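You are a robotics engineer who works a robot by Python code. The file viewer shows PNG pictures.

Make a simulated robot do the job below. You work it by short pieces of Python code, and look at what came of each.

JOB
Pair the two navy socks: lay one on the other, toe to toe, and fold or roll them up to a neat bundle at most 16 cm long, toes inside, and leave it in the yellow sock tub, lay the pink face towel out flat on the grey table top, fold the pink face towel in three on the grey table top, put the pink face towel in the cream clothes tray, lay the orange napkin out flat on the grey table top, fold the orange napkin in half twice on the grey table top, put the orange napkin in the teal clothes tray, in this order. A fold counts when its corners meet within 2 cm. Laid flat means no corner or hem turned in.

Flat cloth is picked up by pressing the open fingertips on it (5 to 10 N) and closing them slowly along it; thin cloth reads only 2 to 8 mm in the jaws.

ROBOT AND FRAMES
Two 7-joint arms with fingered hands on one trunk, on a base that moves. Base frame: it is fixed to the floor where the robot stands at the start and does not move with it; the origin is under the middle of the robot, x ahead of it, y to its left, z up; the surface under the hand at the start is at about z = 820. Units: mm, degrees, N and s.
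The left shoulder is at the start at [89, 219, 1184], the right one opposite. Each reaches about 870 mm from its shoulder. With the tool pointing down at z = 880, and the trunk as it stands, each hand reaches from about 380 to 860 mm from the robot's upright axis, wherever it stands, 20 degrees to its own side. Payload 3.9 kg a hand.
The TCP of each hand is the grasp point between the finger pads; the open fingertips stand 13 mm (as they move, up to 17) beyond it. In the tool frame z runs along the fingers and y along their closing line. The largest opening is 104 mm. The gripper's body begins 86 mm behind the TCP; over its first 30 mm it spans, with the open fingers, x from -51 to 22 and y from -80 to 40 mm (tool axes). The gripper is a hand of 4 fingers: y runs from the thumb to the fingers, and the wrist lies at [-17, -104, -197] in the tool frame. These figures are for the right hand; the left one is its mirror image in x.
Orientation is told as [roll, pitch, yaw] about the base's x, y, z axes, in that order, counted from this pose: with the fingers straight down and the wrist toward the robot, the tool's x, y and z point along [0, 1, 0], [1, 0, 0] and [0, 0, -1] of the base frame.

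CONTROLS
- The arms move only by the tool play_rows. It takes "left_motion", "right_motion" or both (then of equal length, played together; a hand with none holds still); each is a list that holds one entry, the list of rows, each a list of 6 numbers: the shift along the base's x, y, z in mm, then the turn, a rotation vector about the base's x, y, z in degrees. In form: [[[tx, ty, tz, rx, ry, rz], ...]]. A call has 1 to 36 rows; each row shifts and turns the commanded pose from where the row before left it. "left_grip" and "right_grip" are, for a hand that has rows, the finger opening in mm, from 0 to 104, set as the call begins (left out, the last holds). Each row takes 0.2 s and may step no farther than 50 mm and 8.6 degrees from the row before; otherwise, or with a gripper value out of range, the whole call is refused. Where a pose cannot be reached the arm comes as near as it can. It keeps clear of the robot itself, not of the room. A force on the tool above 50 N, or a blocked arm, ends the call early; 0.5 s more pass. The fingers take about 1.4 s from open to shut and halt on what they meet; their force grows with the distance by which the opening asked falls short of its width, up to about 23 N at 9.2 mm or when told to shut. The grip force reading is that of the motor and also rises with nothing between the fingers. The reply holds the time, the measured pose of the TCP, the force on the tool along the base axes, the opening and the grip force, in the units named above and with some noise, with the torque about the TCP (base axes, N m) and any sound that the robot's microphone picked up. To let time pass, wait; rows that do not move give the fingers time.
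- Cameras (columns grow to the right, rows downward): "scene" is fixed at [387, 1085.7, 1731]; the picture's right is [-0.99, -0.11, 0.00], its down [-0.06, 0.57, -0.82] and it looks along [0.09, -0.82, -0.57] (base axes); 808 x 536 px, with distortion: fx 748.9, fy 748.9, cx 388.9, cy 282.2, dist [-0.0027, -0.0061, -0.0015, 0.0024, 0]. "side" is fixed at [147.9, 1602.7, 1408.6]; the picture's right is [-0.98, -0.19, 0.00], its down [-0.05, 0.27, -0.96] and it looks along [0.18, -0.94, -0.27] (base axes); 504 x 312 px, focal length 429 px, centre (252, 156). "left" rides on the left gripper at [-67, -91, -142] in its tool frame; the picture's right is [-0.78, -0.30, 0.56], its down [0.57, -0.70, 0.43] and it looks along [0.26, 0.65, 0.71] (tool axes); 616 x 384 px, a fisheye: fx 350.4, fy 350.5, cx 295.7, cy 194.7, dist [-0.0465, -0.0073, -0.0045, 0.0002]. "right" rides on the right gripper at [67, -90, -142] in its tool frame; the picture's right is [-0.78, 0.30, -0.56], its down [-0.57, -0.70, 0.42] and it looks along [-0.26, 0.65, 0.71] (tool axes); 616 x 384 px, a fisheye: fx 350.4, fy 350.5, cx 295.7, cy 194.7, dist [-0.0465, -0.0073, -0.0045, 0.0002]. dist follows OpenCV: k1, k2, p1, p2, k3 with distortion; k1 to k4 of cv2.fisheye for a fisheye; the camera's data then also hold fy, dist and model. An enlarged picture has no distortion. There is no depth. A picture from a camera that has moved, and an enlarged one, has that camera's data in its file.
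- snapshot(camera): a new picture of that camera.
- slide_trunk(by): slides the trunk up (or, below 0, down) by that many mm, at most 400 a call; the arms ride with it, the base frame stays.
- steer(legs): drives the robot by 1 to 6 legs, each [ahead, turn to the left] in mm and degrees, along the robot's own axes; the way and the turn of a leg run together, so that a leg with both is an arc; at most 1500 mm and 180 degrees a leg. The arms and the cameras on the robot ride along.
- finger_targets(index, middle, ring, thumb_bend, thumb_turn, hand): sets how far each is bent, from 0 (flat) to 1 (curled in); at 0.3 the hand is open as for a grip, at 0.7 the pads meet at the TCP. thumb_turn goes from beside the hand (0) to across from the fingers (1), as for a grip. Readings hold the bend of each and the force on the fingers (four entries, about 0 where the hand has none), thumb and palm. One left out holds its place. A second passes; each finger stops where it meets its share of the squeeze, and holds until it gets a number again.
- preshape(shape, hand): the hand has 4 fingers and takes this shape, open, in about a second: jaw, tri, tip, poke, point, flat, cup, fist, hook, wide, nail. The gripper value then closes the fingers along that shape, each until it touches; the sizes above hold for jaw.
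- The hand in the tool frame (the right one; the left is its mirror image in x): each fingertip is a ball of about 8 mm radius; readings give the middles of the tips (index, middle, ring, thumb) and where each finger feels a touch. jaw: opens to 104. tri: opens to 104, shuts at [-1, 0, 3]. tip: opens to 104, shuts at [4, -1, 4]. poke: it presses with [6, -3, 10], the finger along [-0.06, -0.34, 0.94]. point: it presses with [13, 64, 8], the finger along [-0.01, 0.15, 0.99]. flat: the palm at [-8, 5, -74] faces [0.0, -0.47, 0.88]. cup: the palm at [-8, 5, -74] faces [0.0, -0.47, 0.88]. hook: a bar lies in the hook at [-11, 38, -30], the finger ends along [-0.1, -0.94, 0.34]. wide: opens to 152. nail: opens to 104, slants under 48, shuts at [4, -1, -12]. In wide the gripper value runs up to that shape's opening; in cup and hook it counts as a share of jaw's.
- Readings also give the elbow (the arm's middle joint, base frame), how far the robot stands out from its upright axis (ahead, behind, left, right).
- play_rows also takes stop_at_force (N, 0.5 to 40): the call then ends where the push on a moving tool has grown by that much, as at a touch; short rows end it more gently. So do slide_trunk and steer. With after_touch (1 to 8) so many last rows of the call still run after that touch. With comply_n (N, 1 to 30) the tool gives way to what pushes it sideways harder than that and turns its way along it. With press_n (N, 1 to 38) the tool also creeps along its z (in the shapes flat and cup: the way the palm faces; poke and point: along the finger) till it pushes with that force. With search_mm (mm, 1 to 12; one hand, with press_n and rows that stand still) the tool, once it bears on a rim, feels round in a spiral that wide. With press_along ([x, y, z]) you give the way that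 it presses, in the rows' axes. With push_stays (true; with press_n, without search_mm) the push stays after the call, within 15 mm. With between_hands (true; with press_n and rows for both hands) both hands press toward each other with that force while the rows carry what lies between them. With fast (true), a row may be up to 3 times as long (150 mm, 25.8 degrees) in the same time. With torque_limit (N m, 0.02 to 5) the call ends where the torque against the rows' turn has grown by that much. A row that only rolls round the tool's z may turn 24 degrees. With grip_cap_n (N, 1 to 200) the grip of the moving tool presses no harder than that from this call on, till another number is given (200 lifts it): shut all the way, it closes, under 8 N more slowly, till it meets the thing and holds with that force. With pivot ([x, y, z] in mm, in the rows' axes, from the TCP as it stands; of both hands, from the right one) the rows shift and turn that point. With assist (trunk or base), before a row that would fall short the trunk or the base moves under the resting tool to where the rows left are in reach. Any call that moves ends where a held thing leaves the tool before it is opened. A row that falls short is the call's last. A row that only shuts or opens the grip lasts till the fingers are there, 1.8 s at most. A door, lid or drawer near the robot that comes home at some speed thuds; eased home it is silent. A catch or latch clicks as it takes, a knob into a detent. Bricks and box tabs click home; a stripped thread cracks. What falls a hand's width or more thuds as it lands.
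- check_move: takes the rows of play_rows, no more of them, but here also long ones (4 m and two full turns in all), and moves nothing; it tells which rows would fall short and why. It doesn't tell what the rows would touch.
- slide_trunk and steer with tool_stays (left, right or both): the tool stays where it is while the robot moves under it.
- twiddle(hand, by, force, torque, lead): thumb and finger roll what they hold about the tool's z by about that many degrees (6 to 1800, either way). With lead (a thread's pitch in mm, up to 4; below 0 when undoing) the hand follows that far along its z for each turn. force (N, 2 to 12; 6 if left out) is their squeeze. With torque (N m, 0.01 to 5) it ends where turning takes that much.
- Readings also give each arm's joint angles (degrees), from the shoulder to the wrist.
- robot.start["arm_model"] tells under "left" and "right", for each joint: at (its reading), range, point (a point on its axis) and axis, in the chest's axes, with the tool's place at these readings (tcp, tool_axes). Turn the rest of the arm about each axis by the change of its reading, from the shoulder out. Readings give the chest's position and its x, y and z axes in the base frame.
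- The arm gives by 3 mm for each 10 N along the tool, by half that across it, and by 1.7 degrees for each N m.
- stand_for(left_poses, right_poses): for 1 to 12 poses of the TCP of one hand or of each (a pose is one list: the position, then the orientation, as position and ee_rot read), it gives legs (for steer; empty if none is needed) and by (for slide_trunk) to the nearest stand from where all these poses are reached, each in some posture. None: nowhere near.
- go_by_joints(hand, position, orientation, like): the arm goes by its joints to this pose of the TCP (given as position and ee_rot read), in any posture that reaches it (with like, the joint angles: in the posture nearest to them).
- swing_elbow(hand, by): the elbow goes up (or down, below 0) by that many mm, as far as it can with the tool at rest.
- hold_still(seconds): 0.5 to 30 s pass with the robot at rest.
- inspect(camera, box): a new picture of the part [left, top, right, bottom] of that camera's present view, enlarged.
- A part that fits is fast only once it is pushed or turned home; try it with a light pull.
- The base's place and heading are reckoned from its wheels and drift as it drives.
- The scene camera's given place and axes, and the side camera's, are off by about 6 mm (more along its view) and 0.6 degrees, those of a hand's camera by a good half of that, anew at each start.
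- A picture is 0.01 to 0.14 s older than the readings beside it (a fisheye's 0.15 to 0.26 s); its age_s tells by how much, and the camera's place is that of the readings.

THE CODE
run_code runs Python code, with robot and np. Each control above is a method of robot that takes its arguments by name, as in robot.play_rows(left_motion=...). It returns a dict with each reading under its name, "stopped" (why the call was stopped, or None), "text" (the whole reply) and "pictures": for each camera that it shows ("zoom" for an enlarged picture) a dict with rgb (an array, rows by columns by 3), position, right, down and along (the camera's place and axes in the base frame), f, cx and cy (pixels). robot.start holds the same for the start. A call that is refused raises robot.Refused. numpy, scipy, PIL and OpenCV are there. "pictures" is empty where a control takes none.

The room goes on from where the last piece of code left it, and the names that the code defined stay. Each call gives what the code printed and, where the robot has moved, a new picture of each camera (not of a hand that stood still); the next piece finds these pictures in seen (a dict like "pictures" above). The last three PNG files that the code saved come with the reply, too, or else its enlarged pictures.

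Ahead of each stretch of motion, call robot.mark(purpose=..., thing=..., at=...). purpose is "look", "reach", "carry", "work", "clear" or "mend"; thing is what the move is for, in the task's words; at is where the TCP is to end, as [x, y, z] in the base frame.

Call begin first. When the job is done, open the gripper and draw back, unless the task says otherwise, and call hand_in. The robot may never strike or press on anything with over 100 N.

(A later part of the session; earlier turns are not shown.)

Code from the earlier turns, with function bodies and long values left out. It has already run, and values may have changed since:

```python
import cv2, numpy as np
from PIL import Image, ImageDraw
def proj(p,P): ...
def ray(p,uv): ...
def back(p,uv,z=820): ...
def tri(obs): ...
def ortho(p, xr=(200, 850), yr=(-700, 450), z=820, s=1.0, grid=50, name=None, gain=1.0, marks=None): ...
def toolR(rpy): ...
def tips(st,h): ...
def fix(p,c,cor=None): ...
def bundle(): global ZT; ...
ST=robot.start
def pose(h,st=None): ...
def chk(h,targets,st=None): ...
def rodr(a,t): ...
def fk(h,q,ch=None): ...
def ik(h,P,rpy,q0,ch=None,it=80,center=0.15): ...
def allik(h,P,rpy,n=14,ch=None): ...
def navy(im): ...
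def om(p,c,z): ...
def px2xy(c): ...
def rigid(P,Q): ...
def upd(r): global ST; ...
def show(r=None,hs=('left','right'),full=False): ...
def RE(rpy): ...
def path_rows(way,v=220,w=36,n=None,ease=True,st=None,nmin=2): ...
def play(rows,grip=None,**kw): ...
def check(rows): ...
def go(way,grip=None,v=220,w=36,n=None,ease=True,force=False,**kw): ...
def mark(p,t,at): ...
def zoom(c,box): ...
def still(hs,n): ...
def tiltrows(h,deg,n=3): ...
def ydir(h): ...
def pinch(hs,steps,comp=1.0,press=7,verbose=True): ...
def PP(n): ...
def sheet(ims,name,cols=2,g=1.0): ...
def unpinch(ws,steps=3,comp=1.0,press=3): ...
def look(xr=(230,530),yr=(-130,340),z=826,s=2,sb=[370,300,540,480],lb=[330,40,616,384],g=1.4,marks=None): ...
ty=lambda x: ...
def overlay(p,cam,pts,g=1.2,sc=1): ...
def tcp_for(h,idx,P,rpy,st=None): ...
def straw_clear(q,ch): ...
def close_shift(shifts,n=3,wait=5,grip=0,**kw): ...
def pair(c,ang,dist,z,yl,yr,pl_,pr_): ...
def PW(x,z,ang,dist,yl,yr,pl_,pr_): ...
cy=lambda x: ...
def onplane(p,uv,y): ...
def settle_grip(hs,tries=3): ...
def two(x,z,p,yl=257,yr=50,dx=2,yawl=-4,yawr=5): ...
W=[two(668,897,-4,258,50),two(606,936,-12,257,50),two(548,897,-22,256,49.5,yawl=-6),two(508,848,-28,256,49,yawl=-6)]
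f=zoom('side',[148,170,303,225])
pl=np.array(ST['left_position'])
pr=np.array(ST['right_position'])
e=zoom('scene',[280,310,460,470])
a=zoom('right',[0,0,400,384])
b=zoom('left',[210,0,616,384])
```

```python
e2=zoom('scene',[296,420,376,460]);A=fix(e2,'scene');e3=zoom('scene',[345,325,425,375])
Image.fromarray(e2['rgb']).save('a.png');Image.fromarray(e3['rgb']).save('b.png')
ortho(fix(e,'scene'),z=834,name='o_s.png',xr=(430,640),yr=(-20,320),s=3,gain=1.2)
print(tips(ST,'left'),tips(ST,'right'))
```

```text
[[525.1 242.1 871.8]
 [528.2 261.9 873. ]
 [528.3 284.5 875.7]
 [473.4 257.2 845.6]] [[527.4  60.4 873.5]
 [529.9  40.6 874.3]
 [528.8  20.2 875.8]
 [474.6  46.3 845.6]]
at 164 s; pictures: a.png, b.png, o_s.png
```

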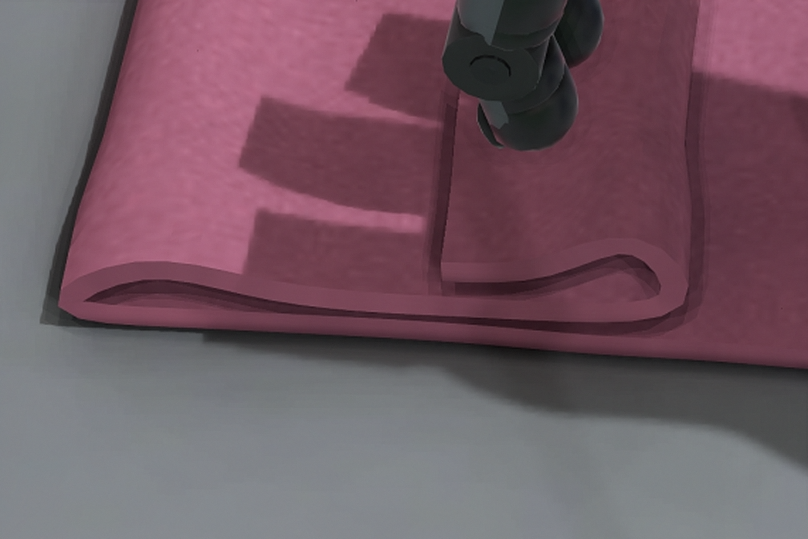

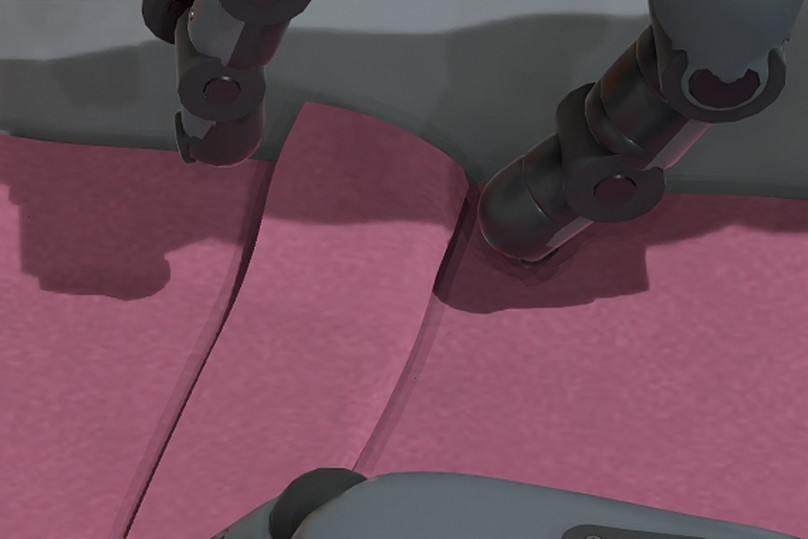

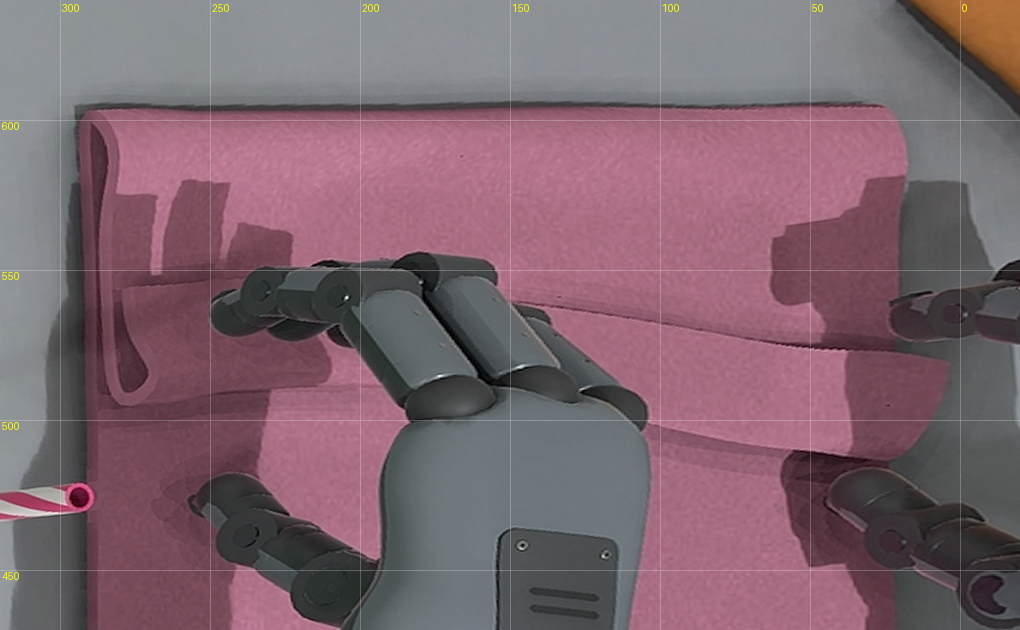

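```python
def fpose(h,xy,z,rp,w):  # TCP for index/middle tip centres at given place, opening w
    return np.array([xy[0],xy[1],z])-toolR(rp)@np.array([0,w/2+8,4.0])
rl=(0,4,-6);rr=(0,4,6);w=70
L=[(fpose('left',(552,246),872,(0,-10,-6),w),(0,-10,-6)),(fpose('left',(556,246),848,rl,w),rl),(fpose('left',(520,246),846.5,rl,w),rl),(fpose('left',(480,246),846,rl,w),rl)]
R_=[(fpose('right',(542,58),876,(0,-10,6),w),(0,-10,6)),(fpose('right',(542,58),847,rr,w),rr),(fpose('right',(508,58),845.5,rr,w),rr),(fpose('right',(470,58),846,rr,w),rr)]
mark('mend','pink face towel',L[-1][0])
r=go({'left':L,'right':R_},grip={'left':w,'right':w},v=70,w=30);show(full=True)
e=zoom('scene',[280,310,460,470]);a=zoom('right',[0,0,400,384]);b=zoom('left',[210,0,616,384])
sheet([b['rgb'],a['rgb'],e['rgb']],'a.png',g=1.2)
```

```text
t 167.1 stopped: None
  left [440.0, 251.3, 853.0] [-0.3, 3.8, -5.9] F [0.2, 0.3, 0.4] w 70.8 gf 0.0 ff [0.0, 0.0, 0.0, 0.1, 0.0, 0.1]
     q [11.0, 86.3, -50.3, 135.7, 22.6, -49.5, 71.1] elbow [117.5, 507.3, 1175.3] tips [[-12.0, 41.7, 4.0], [10.6, 43.2, 4.6], [33.2, 43.1, -0.6], [-0.4, -44.2, 2.7]]
  right [428.0, 53.0, 852.8] [-0.4, 3.5, 5.9] F [0.6, 0.4, 0.7] w 72.7 gf 0.1 ff [0.0, 0.0, 0.0, 0.0, 0.0, 0.0]
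     q [23.5, 17.9, -64.2, 114.7, -2.2, -93.5, 66.5] elbow [206.6, -277.2, 958.8] tips [[10.7, 43.0, 3.7], [-10.4, 42.3, 4.2], [-33.2, 42.0, 0.2], [0.1, -43.6, 3.2]]
at 167 s; pictures: scene, right, left, side, a.png
```

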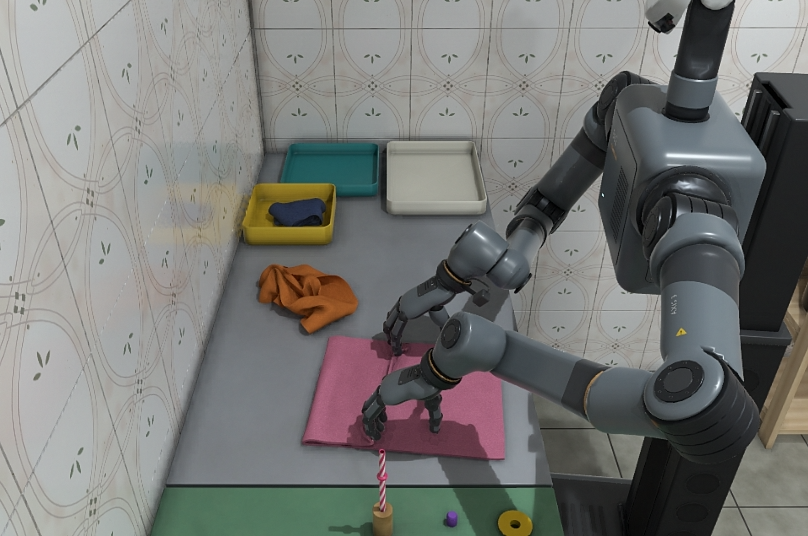

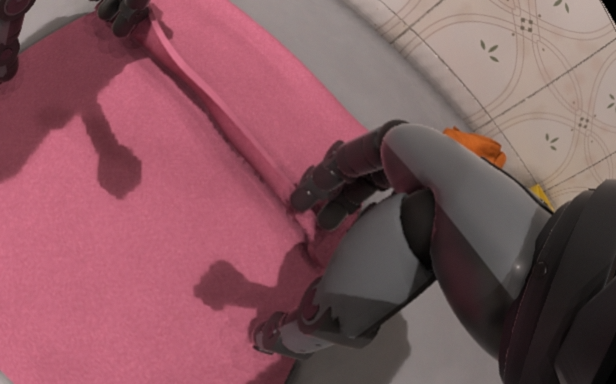

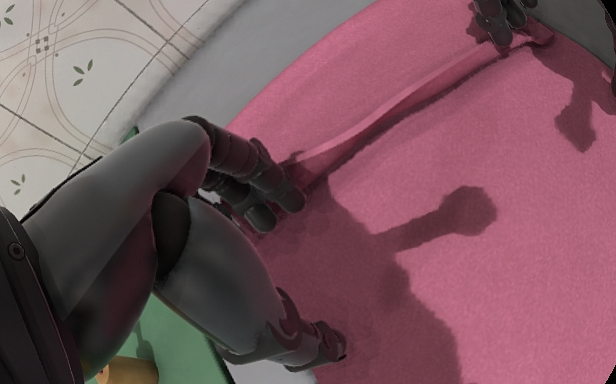

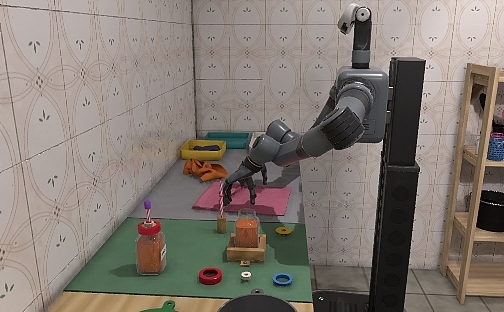

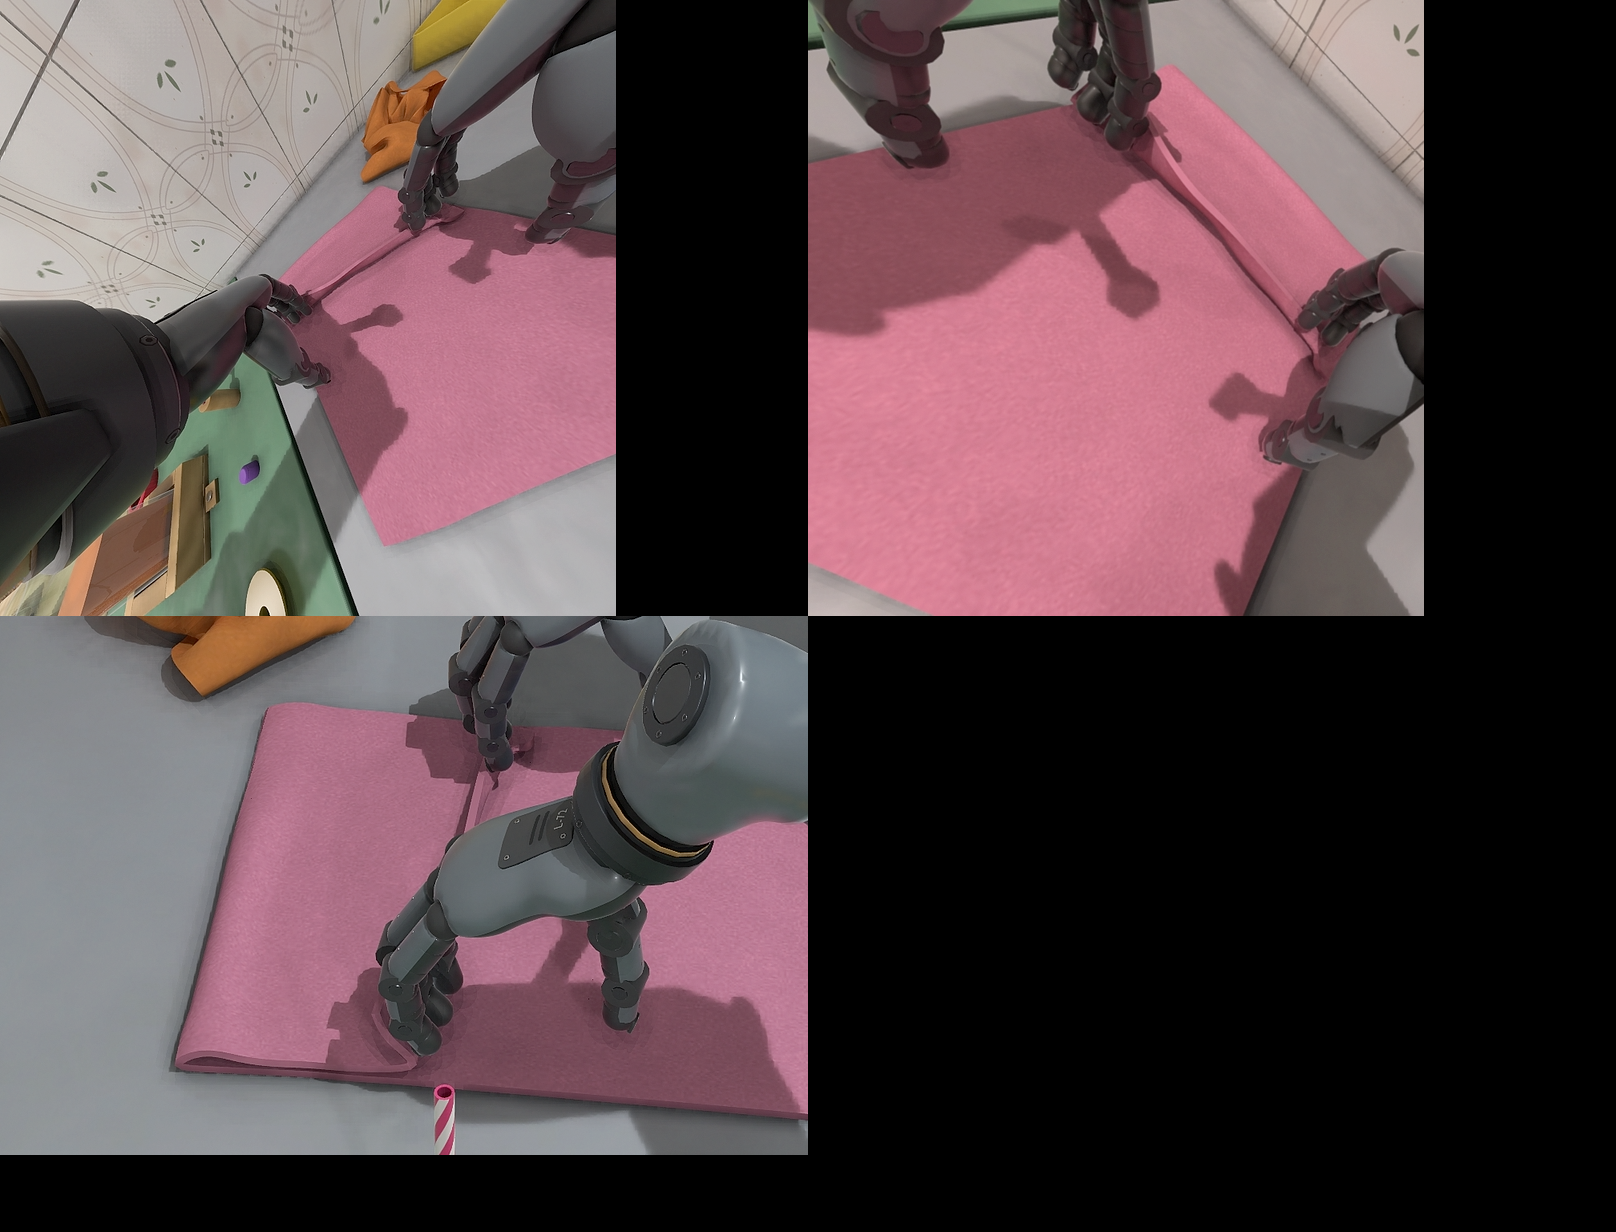

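```python
show(full=True)
import inspect as _i
p=zoom('scene',[300,180,620,400])
q=zoom('side',[150,110,380,250])
```

```text
t 167.1 stopped: None
  left [440.0, 251.3, 853.0] [-0.3, 3.8, -5.9] F [0.2, 0.3, 0.4] w 70.8 gf 0.0 ff [0.0, 0.0, 0.0, 0.1, 0.0, 0.1]
     q [11.0, 86.3, -50.3, 135.7, 22.6, -49.5, 71.1] elbow [117.5, 507.3, 1175.3] tips [[-12.0, 41.7, 4.0], [10.6, 43.2, 4.6], [33.2, 43.1, -0.6], [-0.4, -44.2, 2.7]]
  right [428.0, 53.0, 852.8] [-0.4, 3.5, 5.9] F [0.6, 0.4, 0.7] w 72.7 gf 0.1 ff [0.0, 0.0, 0.0, 0.0, 0.0, 0.0]
     q [23.5, 17.9, -64.2, 114.7, -2.2, -93.5, 66.5] elbow [206.6, -277.2, 958.8] tips [[10.7, 43.0, 3.7], [-10.4, 42.3, 4.2], [-33.2, 42.0, 0.2], [0.1, -43.6, 3.2]]
at 167 s; pictures: 375_zoom.png, 376_zoom.png
```

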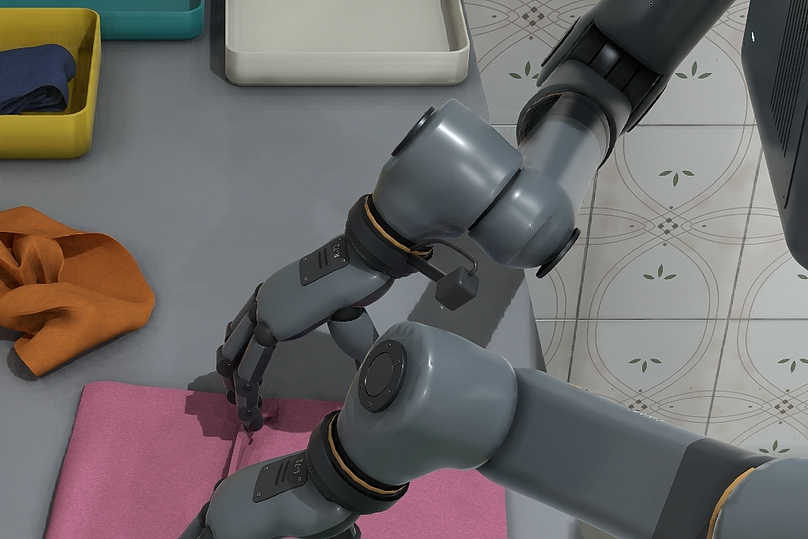

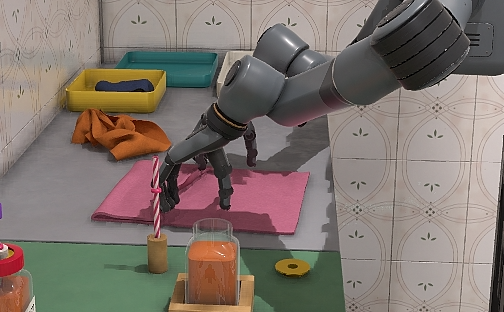

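```python
a=zoom('scene',[330,320,490,460])
b=zoom('side',[190,175,290,225])
r1=robot.snapshot(camera='left'); r2=robot.snapshot(camera='right')
print(r1['pictures'].keys())
sheet([r1['pictures']['left']['rgb'],r2['pictures']['right']['rgb']],'h.png',cols=1,g=1.2)
from PIL import Image
Image.fromarray(a['rgb']).save('a.png'); Image.fromarray(b['rgb']).resize((1008,504)).save('b.png')
```

```text
dict_keys(['left'])
at 167 s; pictures: h.png, a.png, b.png
```

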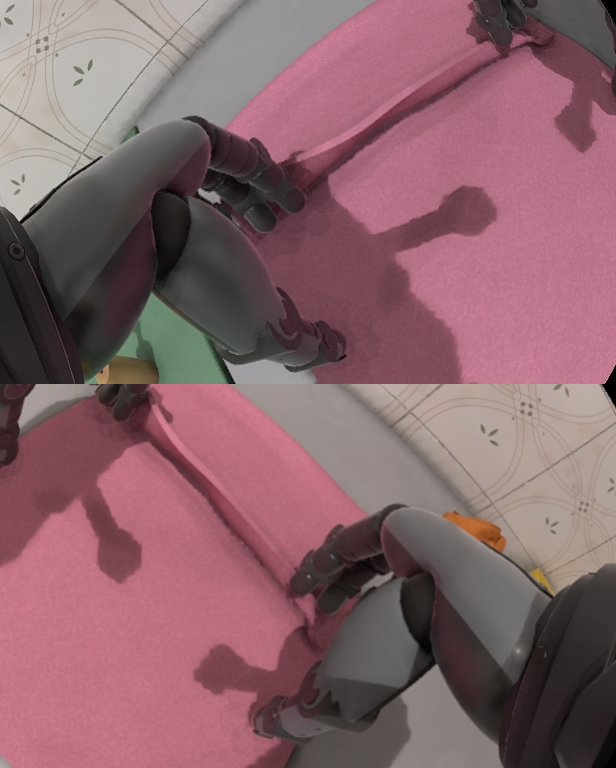

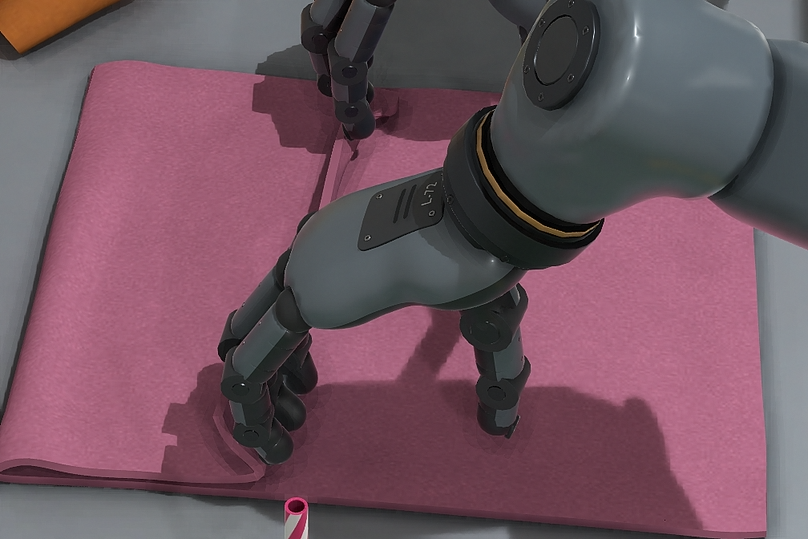

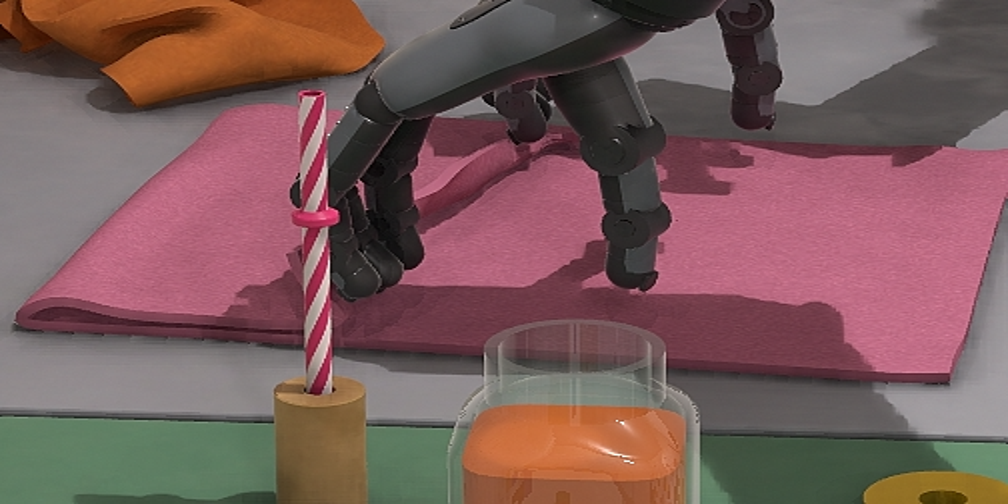

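```python
mark('work','pink face towel',[400,251,858])
go({'left':[((412,251,853),None),((398,251,862),None)],'right':[((400,53,851),None),((390,53,861),None)]},v=90)
show()
a=zoom('scene',[330,320,490,460])
b=zoom('side',[190,175,290,225])
Image.fromarray(a['rgb']).save('a.png'); Image.fromarray(b['rgb']).resize((1008,504)).save('b.png')
```

```text
t 168.4 stopped: None
  left [396.0, 249.0, 861.6] [-0.2, 3.8, -5.9] F [-0.9, 0.5, 0.2] w 70.8 gf 0.0 ff [0.1, 0.0, 0.0, 0.0, 0.1, 0.0]
  right [388.5, 53.9, 859.3] [-0.4, 3.5, 5.9] F [-0.5, -0.2, -0.2] w 72.7 gf 0.1 ff [0.0, 0.0, 0.0, 0.1, 0.0, 0.1]
at 168 s; pictures: scene, right, left, side, a.png, b.png
```

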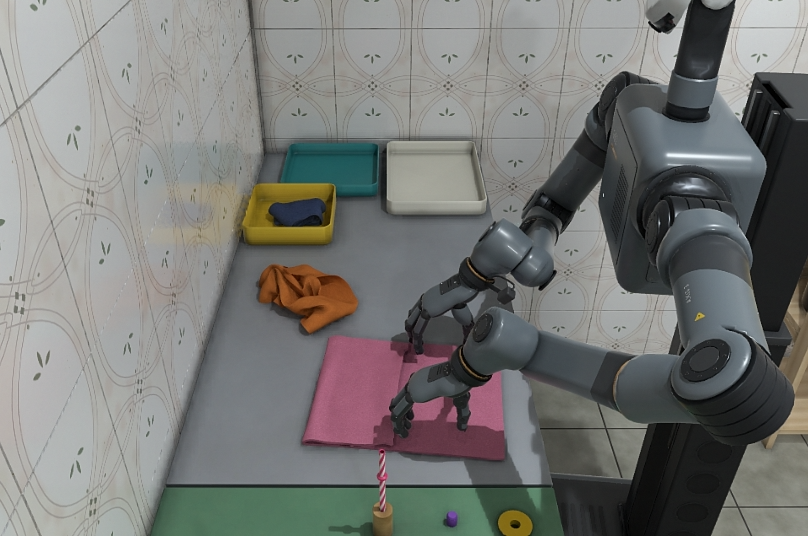

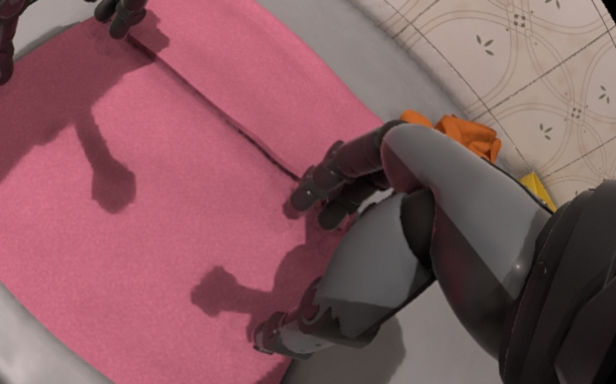

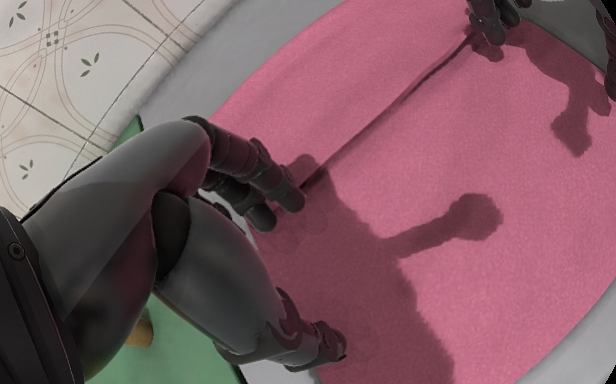

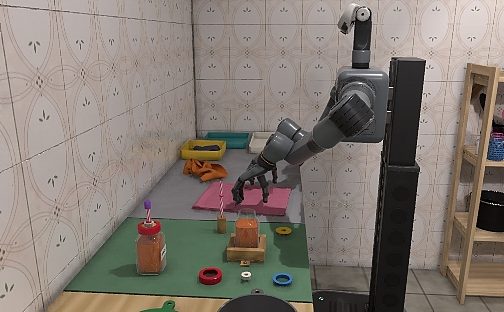

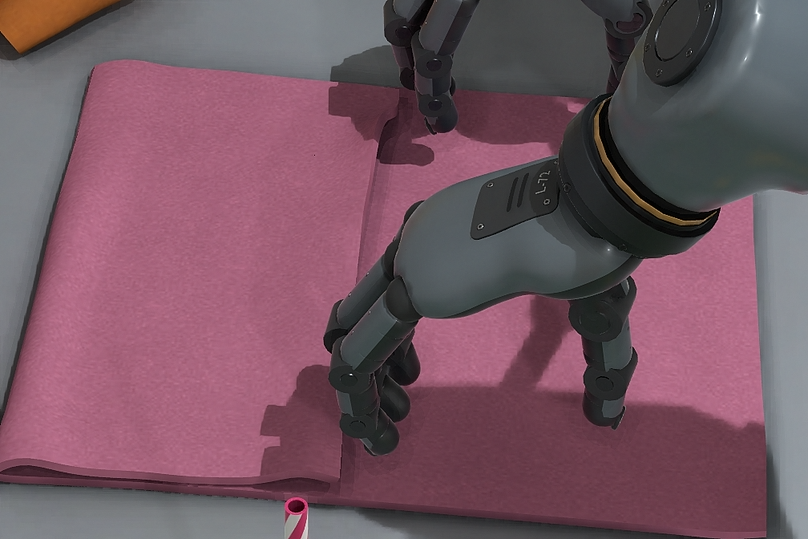

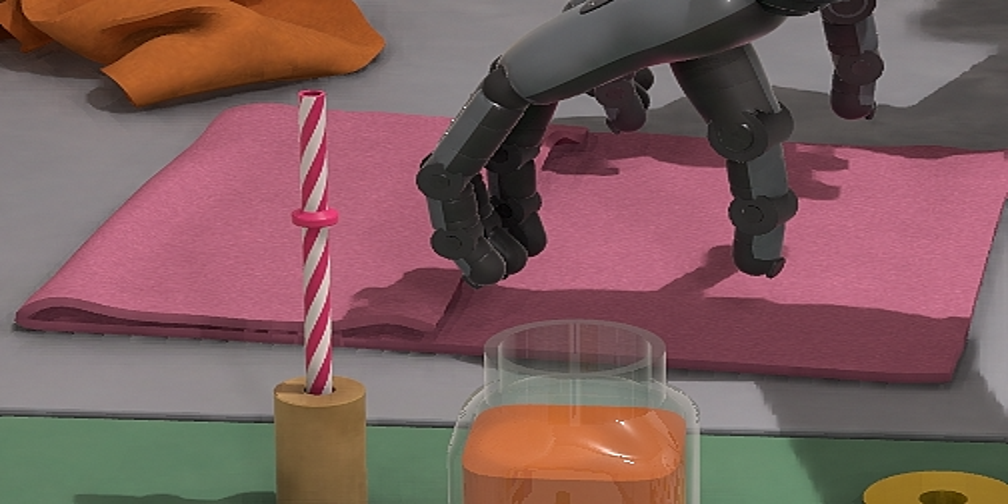

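```python
ps=fix(a,'scene')
for n,uv,z in [('hemL',(340,483),829),('hemM',(360,250),829),('hemM2',(380,150),831),('hemR',(400,92),829),('foldL',(0,470),828),('foldR',(93,65),830),('nearL',(766,536),824),('nearM',(755,250),824)]:
    print(n,np.round(back(ps,uv,z),1))
s=robot.snapshot(camera='scene')['pictures']['scene']
z1=zoom('scene',[290,310,530,470])
ortho(fix(z1,'scene'),(250,650),(-30,330),826,2.0,name='o.png')
print(ST.keys())
print(ST['chest'] if 'chest' in ST else '')
```

```text
hemL [457.7 274.8 829. ]
hemM [462.5 134.4 829. ]
hemM2 [459.4  67.2 831. ]
hemR [453.6  21.5 829. ]
foldL [599.8 282.4 828. ]
foldR [605.4  19.  830. ]
nearL [281.3 279.7 824. ]
nearM [282.8 109.  824. ]
dict_keys(['stopped', 'text', 'clock', 'left_position', 'left_ee_rot', 'left_contact_force', 'left_torque', 'left_width', 'left_gripper_force', 'left_shape', 'left_bend', 'left_finger forces', 'left_fingertips', 'left_joint angles', 'left_elbow', 'right_position', 'right_ee_rot', 'right_contact_force', 'right_torque', 'right_width', 'right_gripper_force', 'right_shape', 'right_bend', 'right_finger forces', 'right_fingertips', 'right_joint angles', 'right_elbow', "left joints allow a turn about the tool's z of", "right joints allow a turn about the tool's z of", 'trunk travel left (down, up)', 'robot x, y, heading', 'stands out', 'chest position', 'chest axes', 'pictures'])
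at 168 s; pictures: o.png
```

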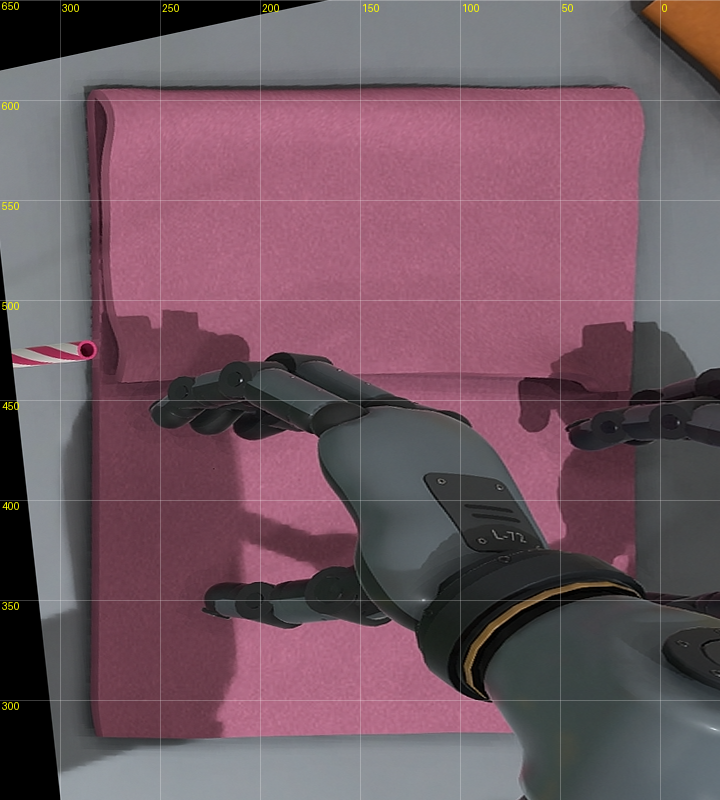

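```python
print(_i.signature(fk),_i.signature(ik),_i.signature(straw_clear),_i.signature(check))
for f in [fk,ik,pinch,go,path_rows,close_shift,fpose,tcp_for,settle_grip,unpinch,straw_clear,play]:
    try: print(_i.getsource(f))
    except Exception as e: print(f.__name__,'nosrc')
print(ST['chest position'],ST['trunk travel left (down, up)'],ST['robot x, y, heading'],ST['stands out'])
print(robot.stand_for(left_poses=[[305,250,836,0,-5,-5],[590,250,860,0,22,-5]],right_poses=[[305,50,836,0,-5,8],[590,50,860,0,22,8]]))
```

```text
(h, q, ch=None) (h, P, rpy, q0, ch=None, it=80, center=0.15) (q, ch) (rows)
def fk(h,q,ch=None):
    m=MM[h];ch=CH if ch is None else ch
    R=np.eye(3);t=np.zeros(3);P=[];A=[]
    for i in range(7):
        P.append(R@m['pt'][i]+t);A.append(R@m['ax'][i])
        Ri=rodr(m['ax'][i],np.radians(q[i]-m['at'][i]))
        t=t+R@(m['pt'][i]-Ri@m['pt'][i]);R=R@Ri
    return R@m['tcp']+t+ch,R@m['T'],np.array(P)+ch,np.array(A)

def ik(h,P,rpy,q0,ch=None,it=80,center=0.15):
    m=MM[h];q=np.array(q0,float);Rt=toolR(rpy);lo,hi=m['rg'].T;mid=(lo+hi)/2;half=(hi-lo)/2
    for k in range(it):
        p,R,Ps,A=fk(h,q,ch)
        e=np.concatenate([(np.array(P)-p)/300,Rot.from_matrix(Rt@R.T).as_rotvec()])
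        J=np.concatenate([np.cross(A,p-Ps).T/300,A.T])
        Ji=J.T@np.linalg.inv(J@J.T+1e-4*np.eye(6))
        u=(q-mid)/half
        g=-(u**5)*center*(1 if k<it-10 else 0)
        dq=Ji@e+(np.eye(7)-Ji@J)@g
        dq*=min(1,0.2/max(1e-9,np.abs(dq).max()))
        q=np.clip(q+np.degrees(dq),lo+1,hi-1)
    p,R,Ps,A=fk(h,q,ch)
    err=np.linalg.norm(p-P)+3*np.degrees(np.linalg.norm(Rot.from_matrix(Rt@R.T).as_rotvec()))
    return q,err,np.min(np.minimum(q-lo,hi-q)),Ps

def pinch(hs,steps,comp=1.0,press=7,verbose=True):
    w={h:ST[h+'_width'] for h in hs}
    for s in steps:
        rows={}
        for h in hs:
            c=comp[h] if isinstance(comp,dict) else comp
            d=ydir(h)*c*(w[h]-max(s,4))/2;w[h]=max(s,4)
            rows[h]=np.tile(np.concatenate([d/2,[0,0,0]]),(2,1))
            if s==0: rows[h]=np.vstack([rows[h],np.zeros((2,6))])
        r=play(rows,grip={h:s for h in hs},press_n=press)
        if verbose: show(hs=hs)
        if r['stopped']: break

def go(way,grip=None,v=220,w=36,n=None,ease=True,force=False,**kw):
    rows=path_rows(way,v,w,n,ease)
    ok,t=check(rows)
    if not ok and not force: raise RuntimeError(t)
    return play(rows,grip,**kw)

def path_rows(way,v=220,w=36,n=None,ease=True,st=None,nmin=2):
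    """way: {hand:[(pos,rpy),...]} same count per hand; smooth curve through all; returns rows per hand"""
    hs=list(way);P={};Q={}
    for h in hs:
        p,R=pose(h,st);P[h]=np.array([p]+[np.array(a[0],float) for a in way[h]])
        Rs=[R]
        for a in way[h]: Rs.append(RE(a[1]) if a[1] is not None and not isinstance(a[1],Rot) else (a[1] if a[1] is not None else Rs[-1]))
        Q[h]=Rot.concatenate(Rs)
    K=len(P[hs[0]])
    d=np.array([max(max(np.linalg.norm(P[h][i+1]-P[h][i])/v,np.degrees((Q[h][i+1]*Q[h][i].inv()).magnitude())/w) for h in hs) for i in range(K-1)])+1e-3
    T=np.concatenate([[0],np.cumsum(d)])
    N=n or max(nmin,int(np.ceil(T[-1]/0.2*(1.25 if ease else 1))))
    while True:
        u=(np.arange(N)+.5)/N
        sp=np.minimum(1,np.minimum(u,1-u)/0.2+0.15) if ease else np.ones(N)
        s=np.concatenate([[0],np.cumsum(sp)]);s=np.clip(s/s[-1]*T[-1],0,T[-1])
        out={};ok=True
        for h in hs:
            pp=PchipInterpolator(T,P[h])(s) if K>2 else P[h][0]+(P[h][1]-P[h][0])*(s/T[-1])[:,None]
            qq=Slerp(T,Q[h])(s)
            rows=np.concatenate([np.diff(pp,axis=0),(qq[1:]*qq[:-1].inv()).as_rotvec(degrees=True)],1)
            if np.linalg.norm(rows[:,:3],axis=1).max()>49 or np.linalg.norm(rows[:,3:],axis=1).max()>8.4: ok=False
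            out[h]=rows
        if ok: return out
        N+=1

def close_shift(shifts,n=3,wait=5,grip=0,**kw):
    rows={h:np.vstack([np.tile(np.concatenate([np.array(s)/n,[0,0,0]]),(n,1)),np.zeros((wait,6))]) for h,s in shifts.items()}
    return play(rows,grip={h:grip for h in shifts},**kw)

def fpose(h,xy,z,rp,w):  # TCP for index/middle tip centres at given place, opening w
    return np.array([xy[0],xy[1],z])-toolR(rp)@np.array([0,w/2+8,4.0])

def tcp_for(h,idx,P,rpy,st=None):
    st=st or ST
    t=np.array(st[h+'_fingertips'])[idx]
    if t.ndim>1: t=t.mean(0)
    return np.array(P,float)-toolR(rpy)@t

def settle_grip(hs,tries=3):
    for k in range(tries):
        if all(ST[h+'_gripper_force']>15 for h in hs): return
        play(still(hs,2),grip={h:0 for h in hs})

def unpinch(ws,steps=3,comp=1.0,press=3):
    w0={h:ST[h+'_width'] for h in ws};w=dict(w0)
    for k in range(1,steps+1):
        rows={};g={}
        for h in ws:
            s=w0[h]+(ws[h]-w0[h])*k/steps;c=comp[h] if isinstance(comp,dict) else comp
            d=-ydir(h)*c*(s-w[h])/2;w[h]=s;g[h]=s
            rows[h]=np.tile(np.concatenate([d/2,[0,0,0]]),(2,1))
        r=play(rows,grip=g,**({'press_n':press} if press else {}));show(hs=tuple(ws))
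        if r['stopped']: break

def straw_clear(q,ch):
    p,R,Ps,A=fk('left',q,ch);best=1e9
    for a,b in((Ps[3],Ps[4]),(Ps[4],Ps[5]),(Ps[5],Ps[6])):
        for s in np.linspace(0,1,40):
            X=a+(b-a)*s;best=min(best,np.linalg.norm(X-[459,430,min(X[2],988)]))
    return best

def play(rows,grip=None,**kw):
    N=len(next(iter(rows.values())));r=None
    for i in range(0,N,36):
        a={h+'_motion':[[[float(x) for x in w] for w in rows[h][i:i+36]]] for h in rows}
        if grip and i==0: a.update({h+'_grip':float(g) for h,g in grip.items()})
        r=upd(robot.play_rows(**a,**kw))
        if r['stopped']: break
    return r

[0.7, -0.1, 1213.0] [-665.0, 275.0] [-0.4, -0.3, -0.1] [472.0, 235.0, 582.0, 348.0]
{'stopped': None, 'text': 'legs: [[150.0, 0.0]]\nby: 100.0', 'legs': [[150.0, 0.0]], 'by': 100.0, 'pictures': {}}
at 168 s; pictures: scene, side
```

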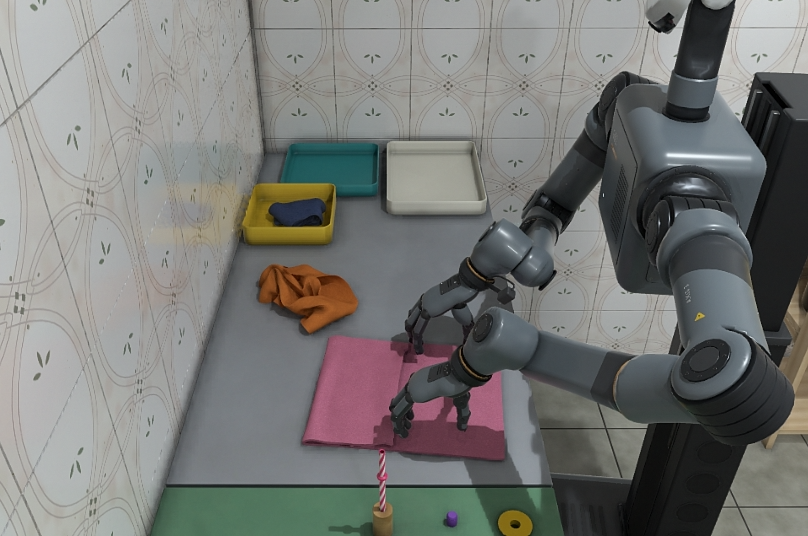

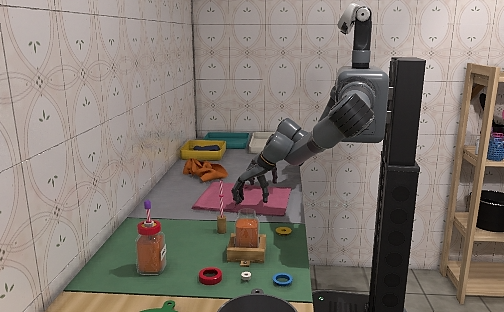

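```python
def track(h,poses,ch,q0=None,nint=4):
    q=np.array(ST[h+'_joint angles'] if q0 is None else q0,float);out=[]
    p0,R0,_,_=fk(h,q,ch); prev=(p0,np.array(ST[h+'_ee_rot']))
    for P,rp in poses:
        for s in np.linspace(0,1,nint+1)[1:]:
            q,e,m,Ps=ik(h,prev[0]+(np.array(P)-prev[0])*s,prev[1]+(np.array(rp)-prev[1])*s,q,ch,it=30)
        prev=(np.array(P,float),np.array(rp,float))
        out.append((round(e,1),round(m,1),q.round(0),Ps[3].round(0), round(straw_clear(q,ch)) if h=='left' else 0))
    return out
for bx in (0,-60,-100,-140):
  for cz in (1213,1270,1330):
    ch=np.array([bx,0,cz],float)
    L=track('left',[((305,250,836),(0,-5,-5)),((450,250,990),(0,5,-5)),((590,250,860),(0,22,-5))],ch)
    Rr=track('right',[((305,50,836),(0,-5,8)),((450,50,990),(0,5,8)),((590,50,860),(0,22,8))],ch)
    print(bx,cz,'L',[(o[0],o[1],o[4]) for o in L],'R',[(o[0],o[1]) for o in Rr])
```

```text
0 1213 L [(np.float64(7.8), np.float64(1.0), 281), (np.float64(4.0), np.float64(1.0), 233), (np.float64(206.5), np.float64(1.0), 205)] R [(np.float64(0.0), np.float64(21.6)), (np.float64(0.0), np.float64(3.1)), (np.float64(0.0), np.float64(31.8))]
0 1270 L [(np.float64(0.0), np.float64(10.8), 283), (np.float64(0.0), np.float64(1.7), 235), (np.float64(0.0), np.float64(50.0), 155)] R [(np.float64(0.0), np.float64(29.2)), (np.float64(0.0), np.float64(11.7)), (np.float64(0.0), np.float64(33.8))]
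0 1330 L [(np.float64(0.0), np.float64(23.0), 283), (np.float64(0.0), np.float64(7.7), 235), (np.float64(0.0), np.float64(56.4), 171)] R [(np.float64(0.0), np.float64(39.2)), (np.float64(0.0), np.float64(20.8)), (np.float64(0.0), np.float64(28.9))]
-60 1213 L [(np.float64(0.0), np.float64(4.1), 283), (np.float64(0.0), np.float64(9.8), 235), (np.float64(0.0), np.float64(46.9), 157)] R [(np.float64(0.0), np.float64(25.1)), (np.float64(0.0), np.float64(8.2)), (np.float64(0.0), np.float64(33.7))]
-60 1270 L [(np.float64(0.0), np.float64(14.2), 283), (np.float64(0.0), np.float64(12.7), 235), (np.float64(0.0), np.float64(51.9), 170)] R [(np.float64(0.0), np.float64(32.7)), (np.float64(0.0), np.float64(16.3)), (np.float64(0.0), np.float64(26.6))]
-60 1330 L [(np.float64(0.0), np.float64(26.2), 283), (np.float64(0.0), np.float64(18.0), 235), (np.float64(0.0), np.float64(57.9), 185)] R [(np.float64(0.0), np.float64(41.8)), (np.float64(0.0), np.float64(25.0)), (np.float64(11.4), np.float64(11.8))]
-100 1213 L [(np.float64(0.0), np.float64(7.7), 283), (np.float64(0.0), np.float64(18.0), 235), (np.float64(0.0), np.float64(48.2), 171)] R [(np.float64(0.0), np.float64(28.3)), (np.float64(0.0), np.float64(15.0)), (np.float64(5.5), np.float64(15.2))]
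-100 1270 L [(np.float64(0.0), np.float64(17.6), 283), (np.float64(0.0), np.float64(20.7), 235), (np.float64(0.0), np.float64(51.6), 184)] R [(np.float64(0.0), np.float64(36.0)), (np.float64(0.0), np.float64(21.6)), (np.float64(29.2), np.float64(9.6))]
-100 1330 L [(np.float64(0.0), np.float64(29.3), 283), (np.float64(0.0), np.float64(25.8), 235), (np.float64(0.0), np.float64(32.9), 201)] R [(np.float64(0.0), np.float64(41.2)), (np.float64(0.0), np.float64(29.4)), (np.float64(57.0), np.float64(9.6))]
-140 1213 L [(np.float64(0.0), np.float64(12.2), 283), (np.float64(0.0), np.float64(26.7), 235), (np.float64(0.0), np.float64(33.3), 192)] R [(np.float64(0.0), np.float64(32.2)), (np.float64(0.0), np.float64(22.7)), (np.float64(52.3), np.float64(14.6))]
-140 1270 L [(np.float64(0.0), np.float64(21.8), 283), (np.float64(0.0), np.float64(29.4), 235), (np.float64(13.8), np.float64(16.1), 202)] R [(np.float64(0.0), np.float64(40.1)), (np.float64(0.0), np.float64(27.6)), (np.float64(66.3), np.float64(20.1))]
-140 1330 L [(np.float64(0.0), np.float64(33.3), 283), (np.float64(0.0), np.float64(34.3), 235), (np.float64(48.8), np.float64(28.1), 187)] R [(np.float64(0.0), np.float64(40.4)), (np.float64(0.0), np.float64(34.4)), (np.float64(104.2), np.float64(11.5))]
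at 168 s; pictures: none, as the robot has not moved
```

```python
for h,P,rp in [('left',(305,250,850),(0,-5,-5)),('right',(305,50,850),(0,-5,8)),('right',(305,45,850),(0,-5,20)),('right',(305,45,850),(0,-5,0))]:
    print(h,rp,check(path_rows({h:[(P,rp)]}))[1][:700]);print()
for cz in (1290,1330,1355):
    ch=np.array([0,0,cz],float)
    for o in track('right',[((305,50,836),(0,-5,8)),((450,50,990),(0,5,8)),((590,50,860),(0,22,8))],ch): print(cz,o)
```

```text
left (0, -5, -5) left hand would fall short: row 2, 3 (row 2: joint 3, 4 at its end (1 is at the shoulder); short by 11.0 mm and 1.0 degrees; another posture of the arm reaches the last pose; with assist the robot looks for a place from which the rows are in reach)
left fingertips at the last pose, as now bent (base frame): [[346.0, 236.0, 850.0], [349.0, 258.0, 850.0], [351.0, 280.0, 854.0], [262.0, 255.0, 844.0]]

right (0, -5, 8) every row is in reach
right fingertips at the last pose, as now bent (base frame): [[349.0, 67.0, 851.0], [352.0, 45.0, 851.0], [353.0, 23.0, 855.0], [264.0, 44.0, 845.0]]

right (0, -5, 20) every row is in reach
right fingertips at the last pose, as now bent (base frame): [[344.0, 70.0, 851.0], [352.0, 50.0, 851.0], [358.0, 28.0, 855.0], [266.0, 30.0, 845.0]]

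right (0, -5, 0) every row is in reach
right fingertips at the last pose, as now bent (base frame): [[350.0, 56.0, 851.0], [350.0, 34.0, 851.0], [349.0, 12.0, 855.0], [264.0, 45.0, 845.0]]

1290 (np.float64(0.0), np.float64(32.3), array([ -8.,  20., -73., 112., -40., -73.,  69.]), array([  36., -292., 1010.]), 0)
1290 (np.float64(0.0), np.float64(14.7), array([  17.,    2.,  -49.,  114.,  -10., -100.,   44.]), array([ 172., -205., 1017.]), 0)
1290 (np.float64(0.0), np.float64(32.2), array([ 51.,   9., -58.,  65.,  36., -75.,  51.]), array([ 315., -208., 1119.]), 0)
1330 (np.float64(0.0), np.float64(39.2), array([ -6.,  20., -74., 105., -41., -69.,  75.]), array([  45., -295., 1050.]), 0)
1330 (np.float64(0.0), np.float64(20.8), array([ 15.,   6., -52., 112.,  -9., -94.,  48.]), array([ 167., -225., 1055.]), 0)
1330 (np.float64(0.0), np.float64(28.9), array([ 50.,   6., -60.,  57.,  35., -69.,  49.]), array([ 308., -193., 1152.]), 0)
1355 (np.float64(0.0), np.float64(42.9), array([ -5.,  20., -74., 100., -42., -66.,  79.]), array([  49., -294., 1074.]), 0)
1355 (np.float64(0.0), np.float64(24.6), array([ 15.,   8., -54., 109.,  -8., -90.,  51.]), array([ 164., -236., 1079.]), 0)
1355 (np.float64(0.0), np.float64(26.4), array([ 50.,   3., -62.,  50.,  36., -65.,  49.]), array([ 305., -180., 1176.]), 0)
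at 168 s; pictures: scene, side
```

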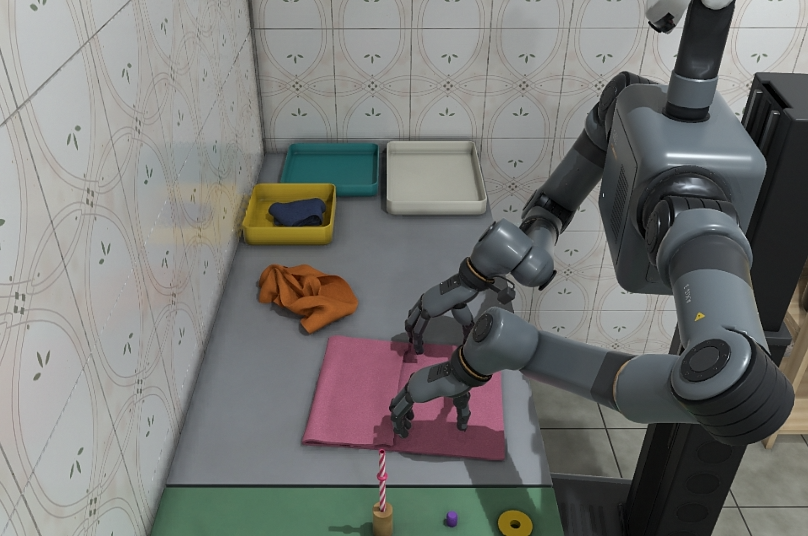

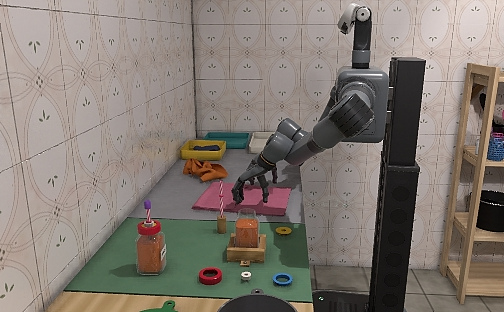

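```python
mark('reach','pink face towel',[302,253,843])
upd(robot.slide_trunk(by=100,tool_stays='both')); show()
rl=(0,-5,-4); rr=(0,-5,5)
PL=fpose('left',(333,252),843,rl,46); PR=fpose('right',(334,50),843,rr,46)
print(PL,PR)
go({'left':[((PL[0]+25,PL[1],856),rl),(PL+[0,0,2],rl)],'right':[((PR[0]+25,PR[1],856),rr),(PR+[0,0,2],rr)]},grip={'left':46,'right':46},v=130)
show(full=True)
print(tips(ST,'left').round(1),tips(ST,'right').round(1))
a=zoom('scene',[420,320,560,480])
b=zoom('side',[230,170,310,225])
Image.fromarray(a['rgb']).save('a.png'); Image.fromarray(b['rgb']).resize((960,660)).save('b.png')
```

```text
t 170.4 stopped: None
  left [396.2, 249.7, 861.2] [-0.3, 3.9, -6.0] F [0.4, -0.1, 0.2] w 70.8 gf 0.1 ff [0.1, 0.0, 0.1, 0.1, 0.1, 0.0]
  right [391.4, 55.3, 860.5] [-0.4, 3.6, 6.0] F [-0.2, 0.7, -0.9] w 72.7 gf 0.1 ff [0.0, 0.0, 0.0, 0.0, 0.0, 0.0]
[301.8 254.2 844.3] [302.9  47.3 844.3]
t 171.9 stopped: None
  left [301.1, 254.7, 845.4] [0.2, -5.2, -3.7] F [0.0, 0.1, -0.3] w 45.5 gf 0.0 ff [0.0, 0.1, 0.1, 0.0, 0.1, 0.0]
     q [-26.3, 76.4, -48.3, 126.7, -38.7, -40.1, 100.3] elbow [6.3, 495.7, 1233.1] tips [[-10.2, 31.0, 4.5], [11.0, 31.3, 3.4], [32.3, 31.2, -0.2], [-0.3, -32.6, 3.3]]
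  right [301.7, 46.8, 845.5] [0.2, -4.6, 4.8] F [-0.1, 0.3, 0.3] w 43.6 gf 0.1 ff [0.0, 0.1, 0.0, 0.1, 0.0, 0.0]
     q [8.2, 25.4, -85.1, 111.4, -31.7, -82.4, 86.8] elbow [115.8, -322.5, 1042.0] tips [[9.1, 29.0, 3.3], [-11.7, 30.3, 4.0], [-31.9, 30.5, 0.4], [0.4, -31.5, 3.2]]
[[331.7 242.5 843.7]
 [333.2 263.7 844.9]
 [334.2 284.9 848.5]
 [269.  256.5 839.2]] [[330.   58.3 844.6]
 [333.1  37.7 843.9]
 [334.7  17.6 847.4]
 [270.6  44.6 839.8]]
at 172 s; pictures: scene, right, left, side, a.png, b.png
```

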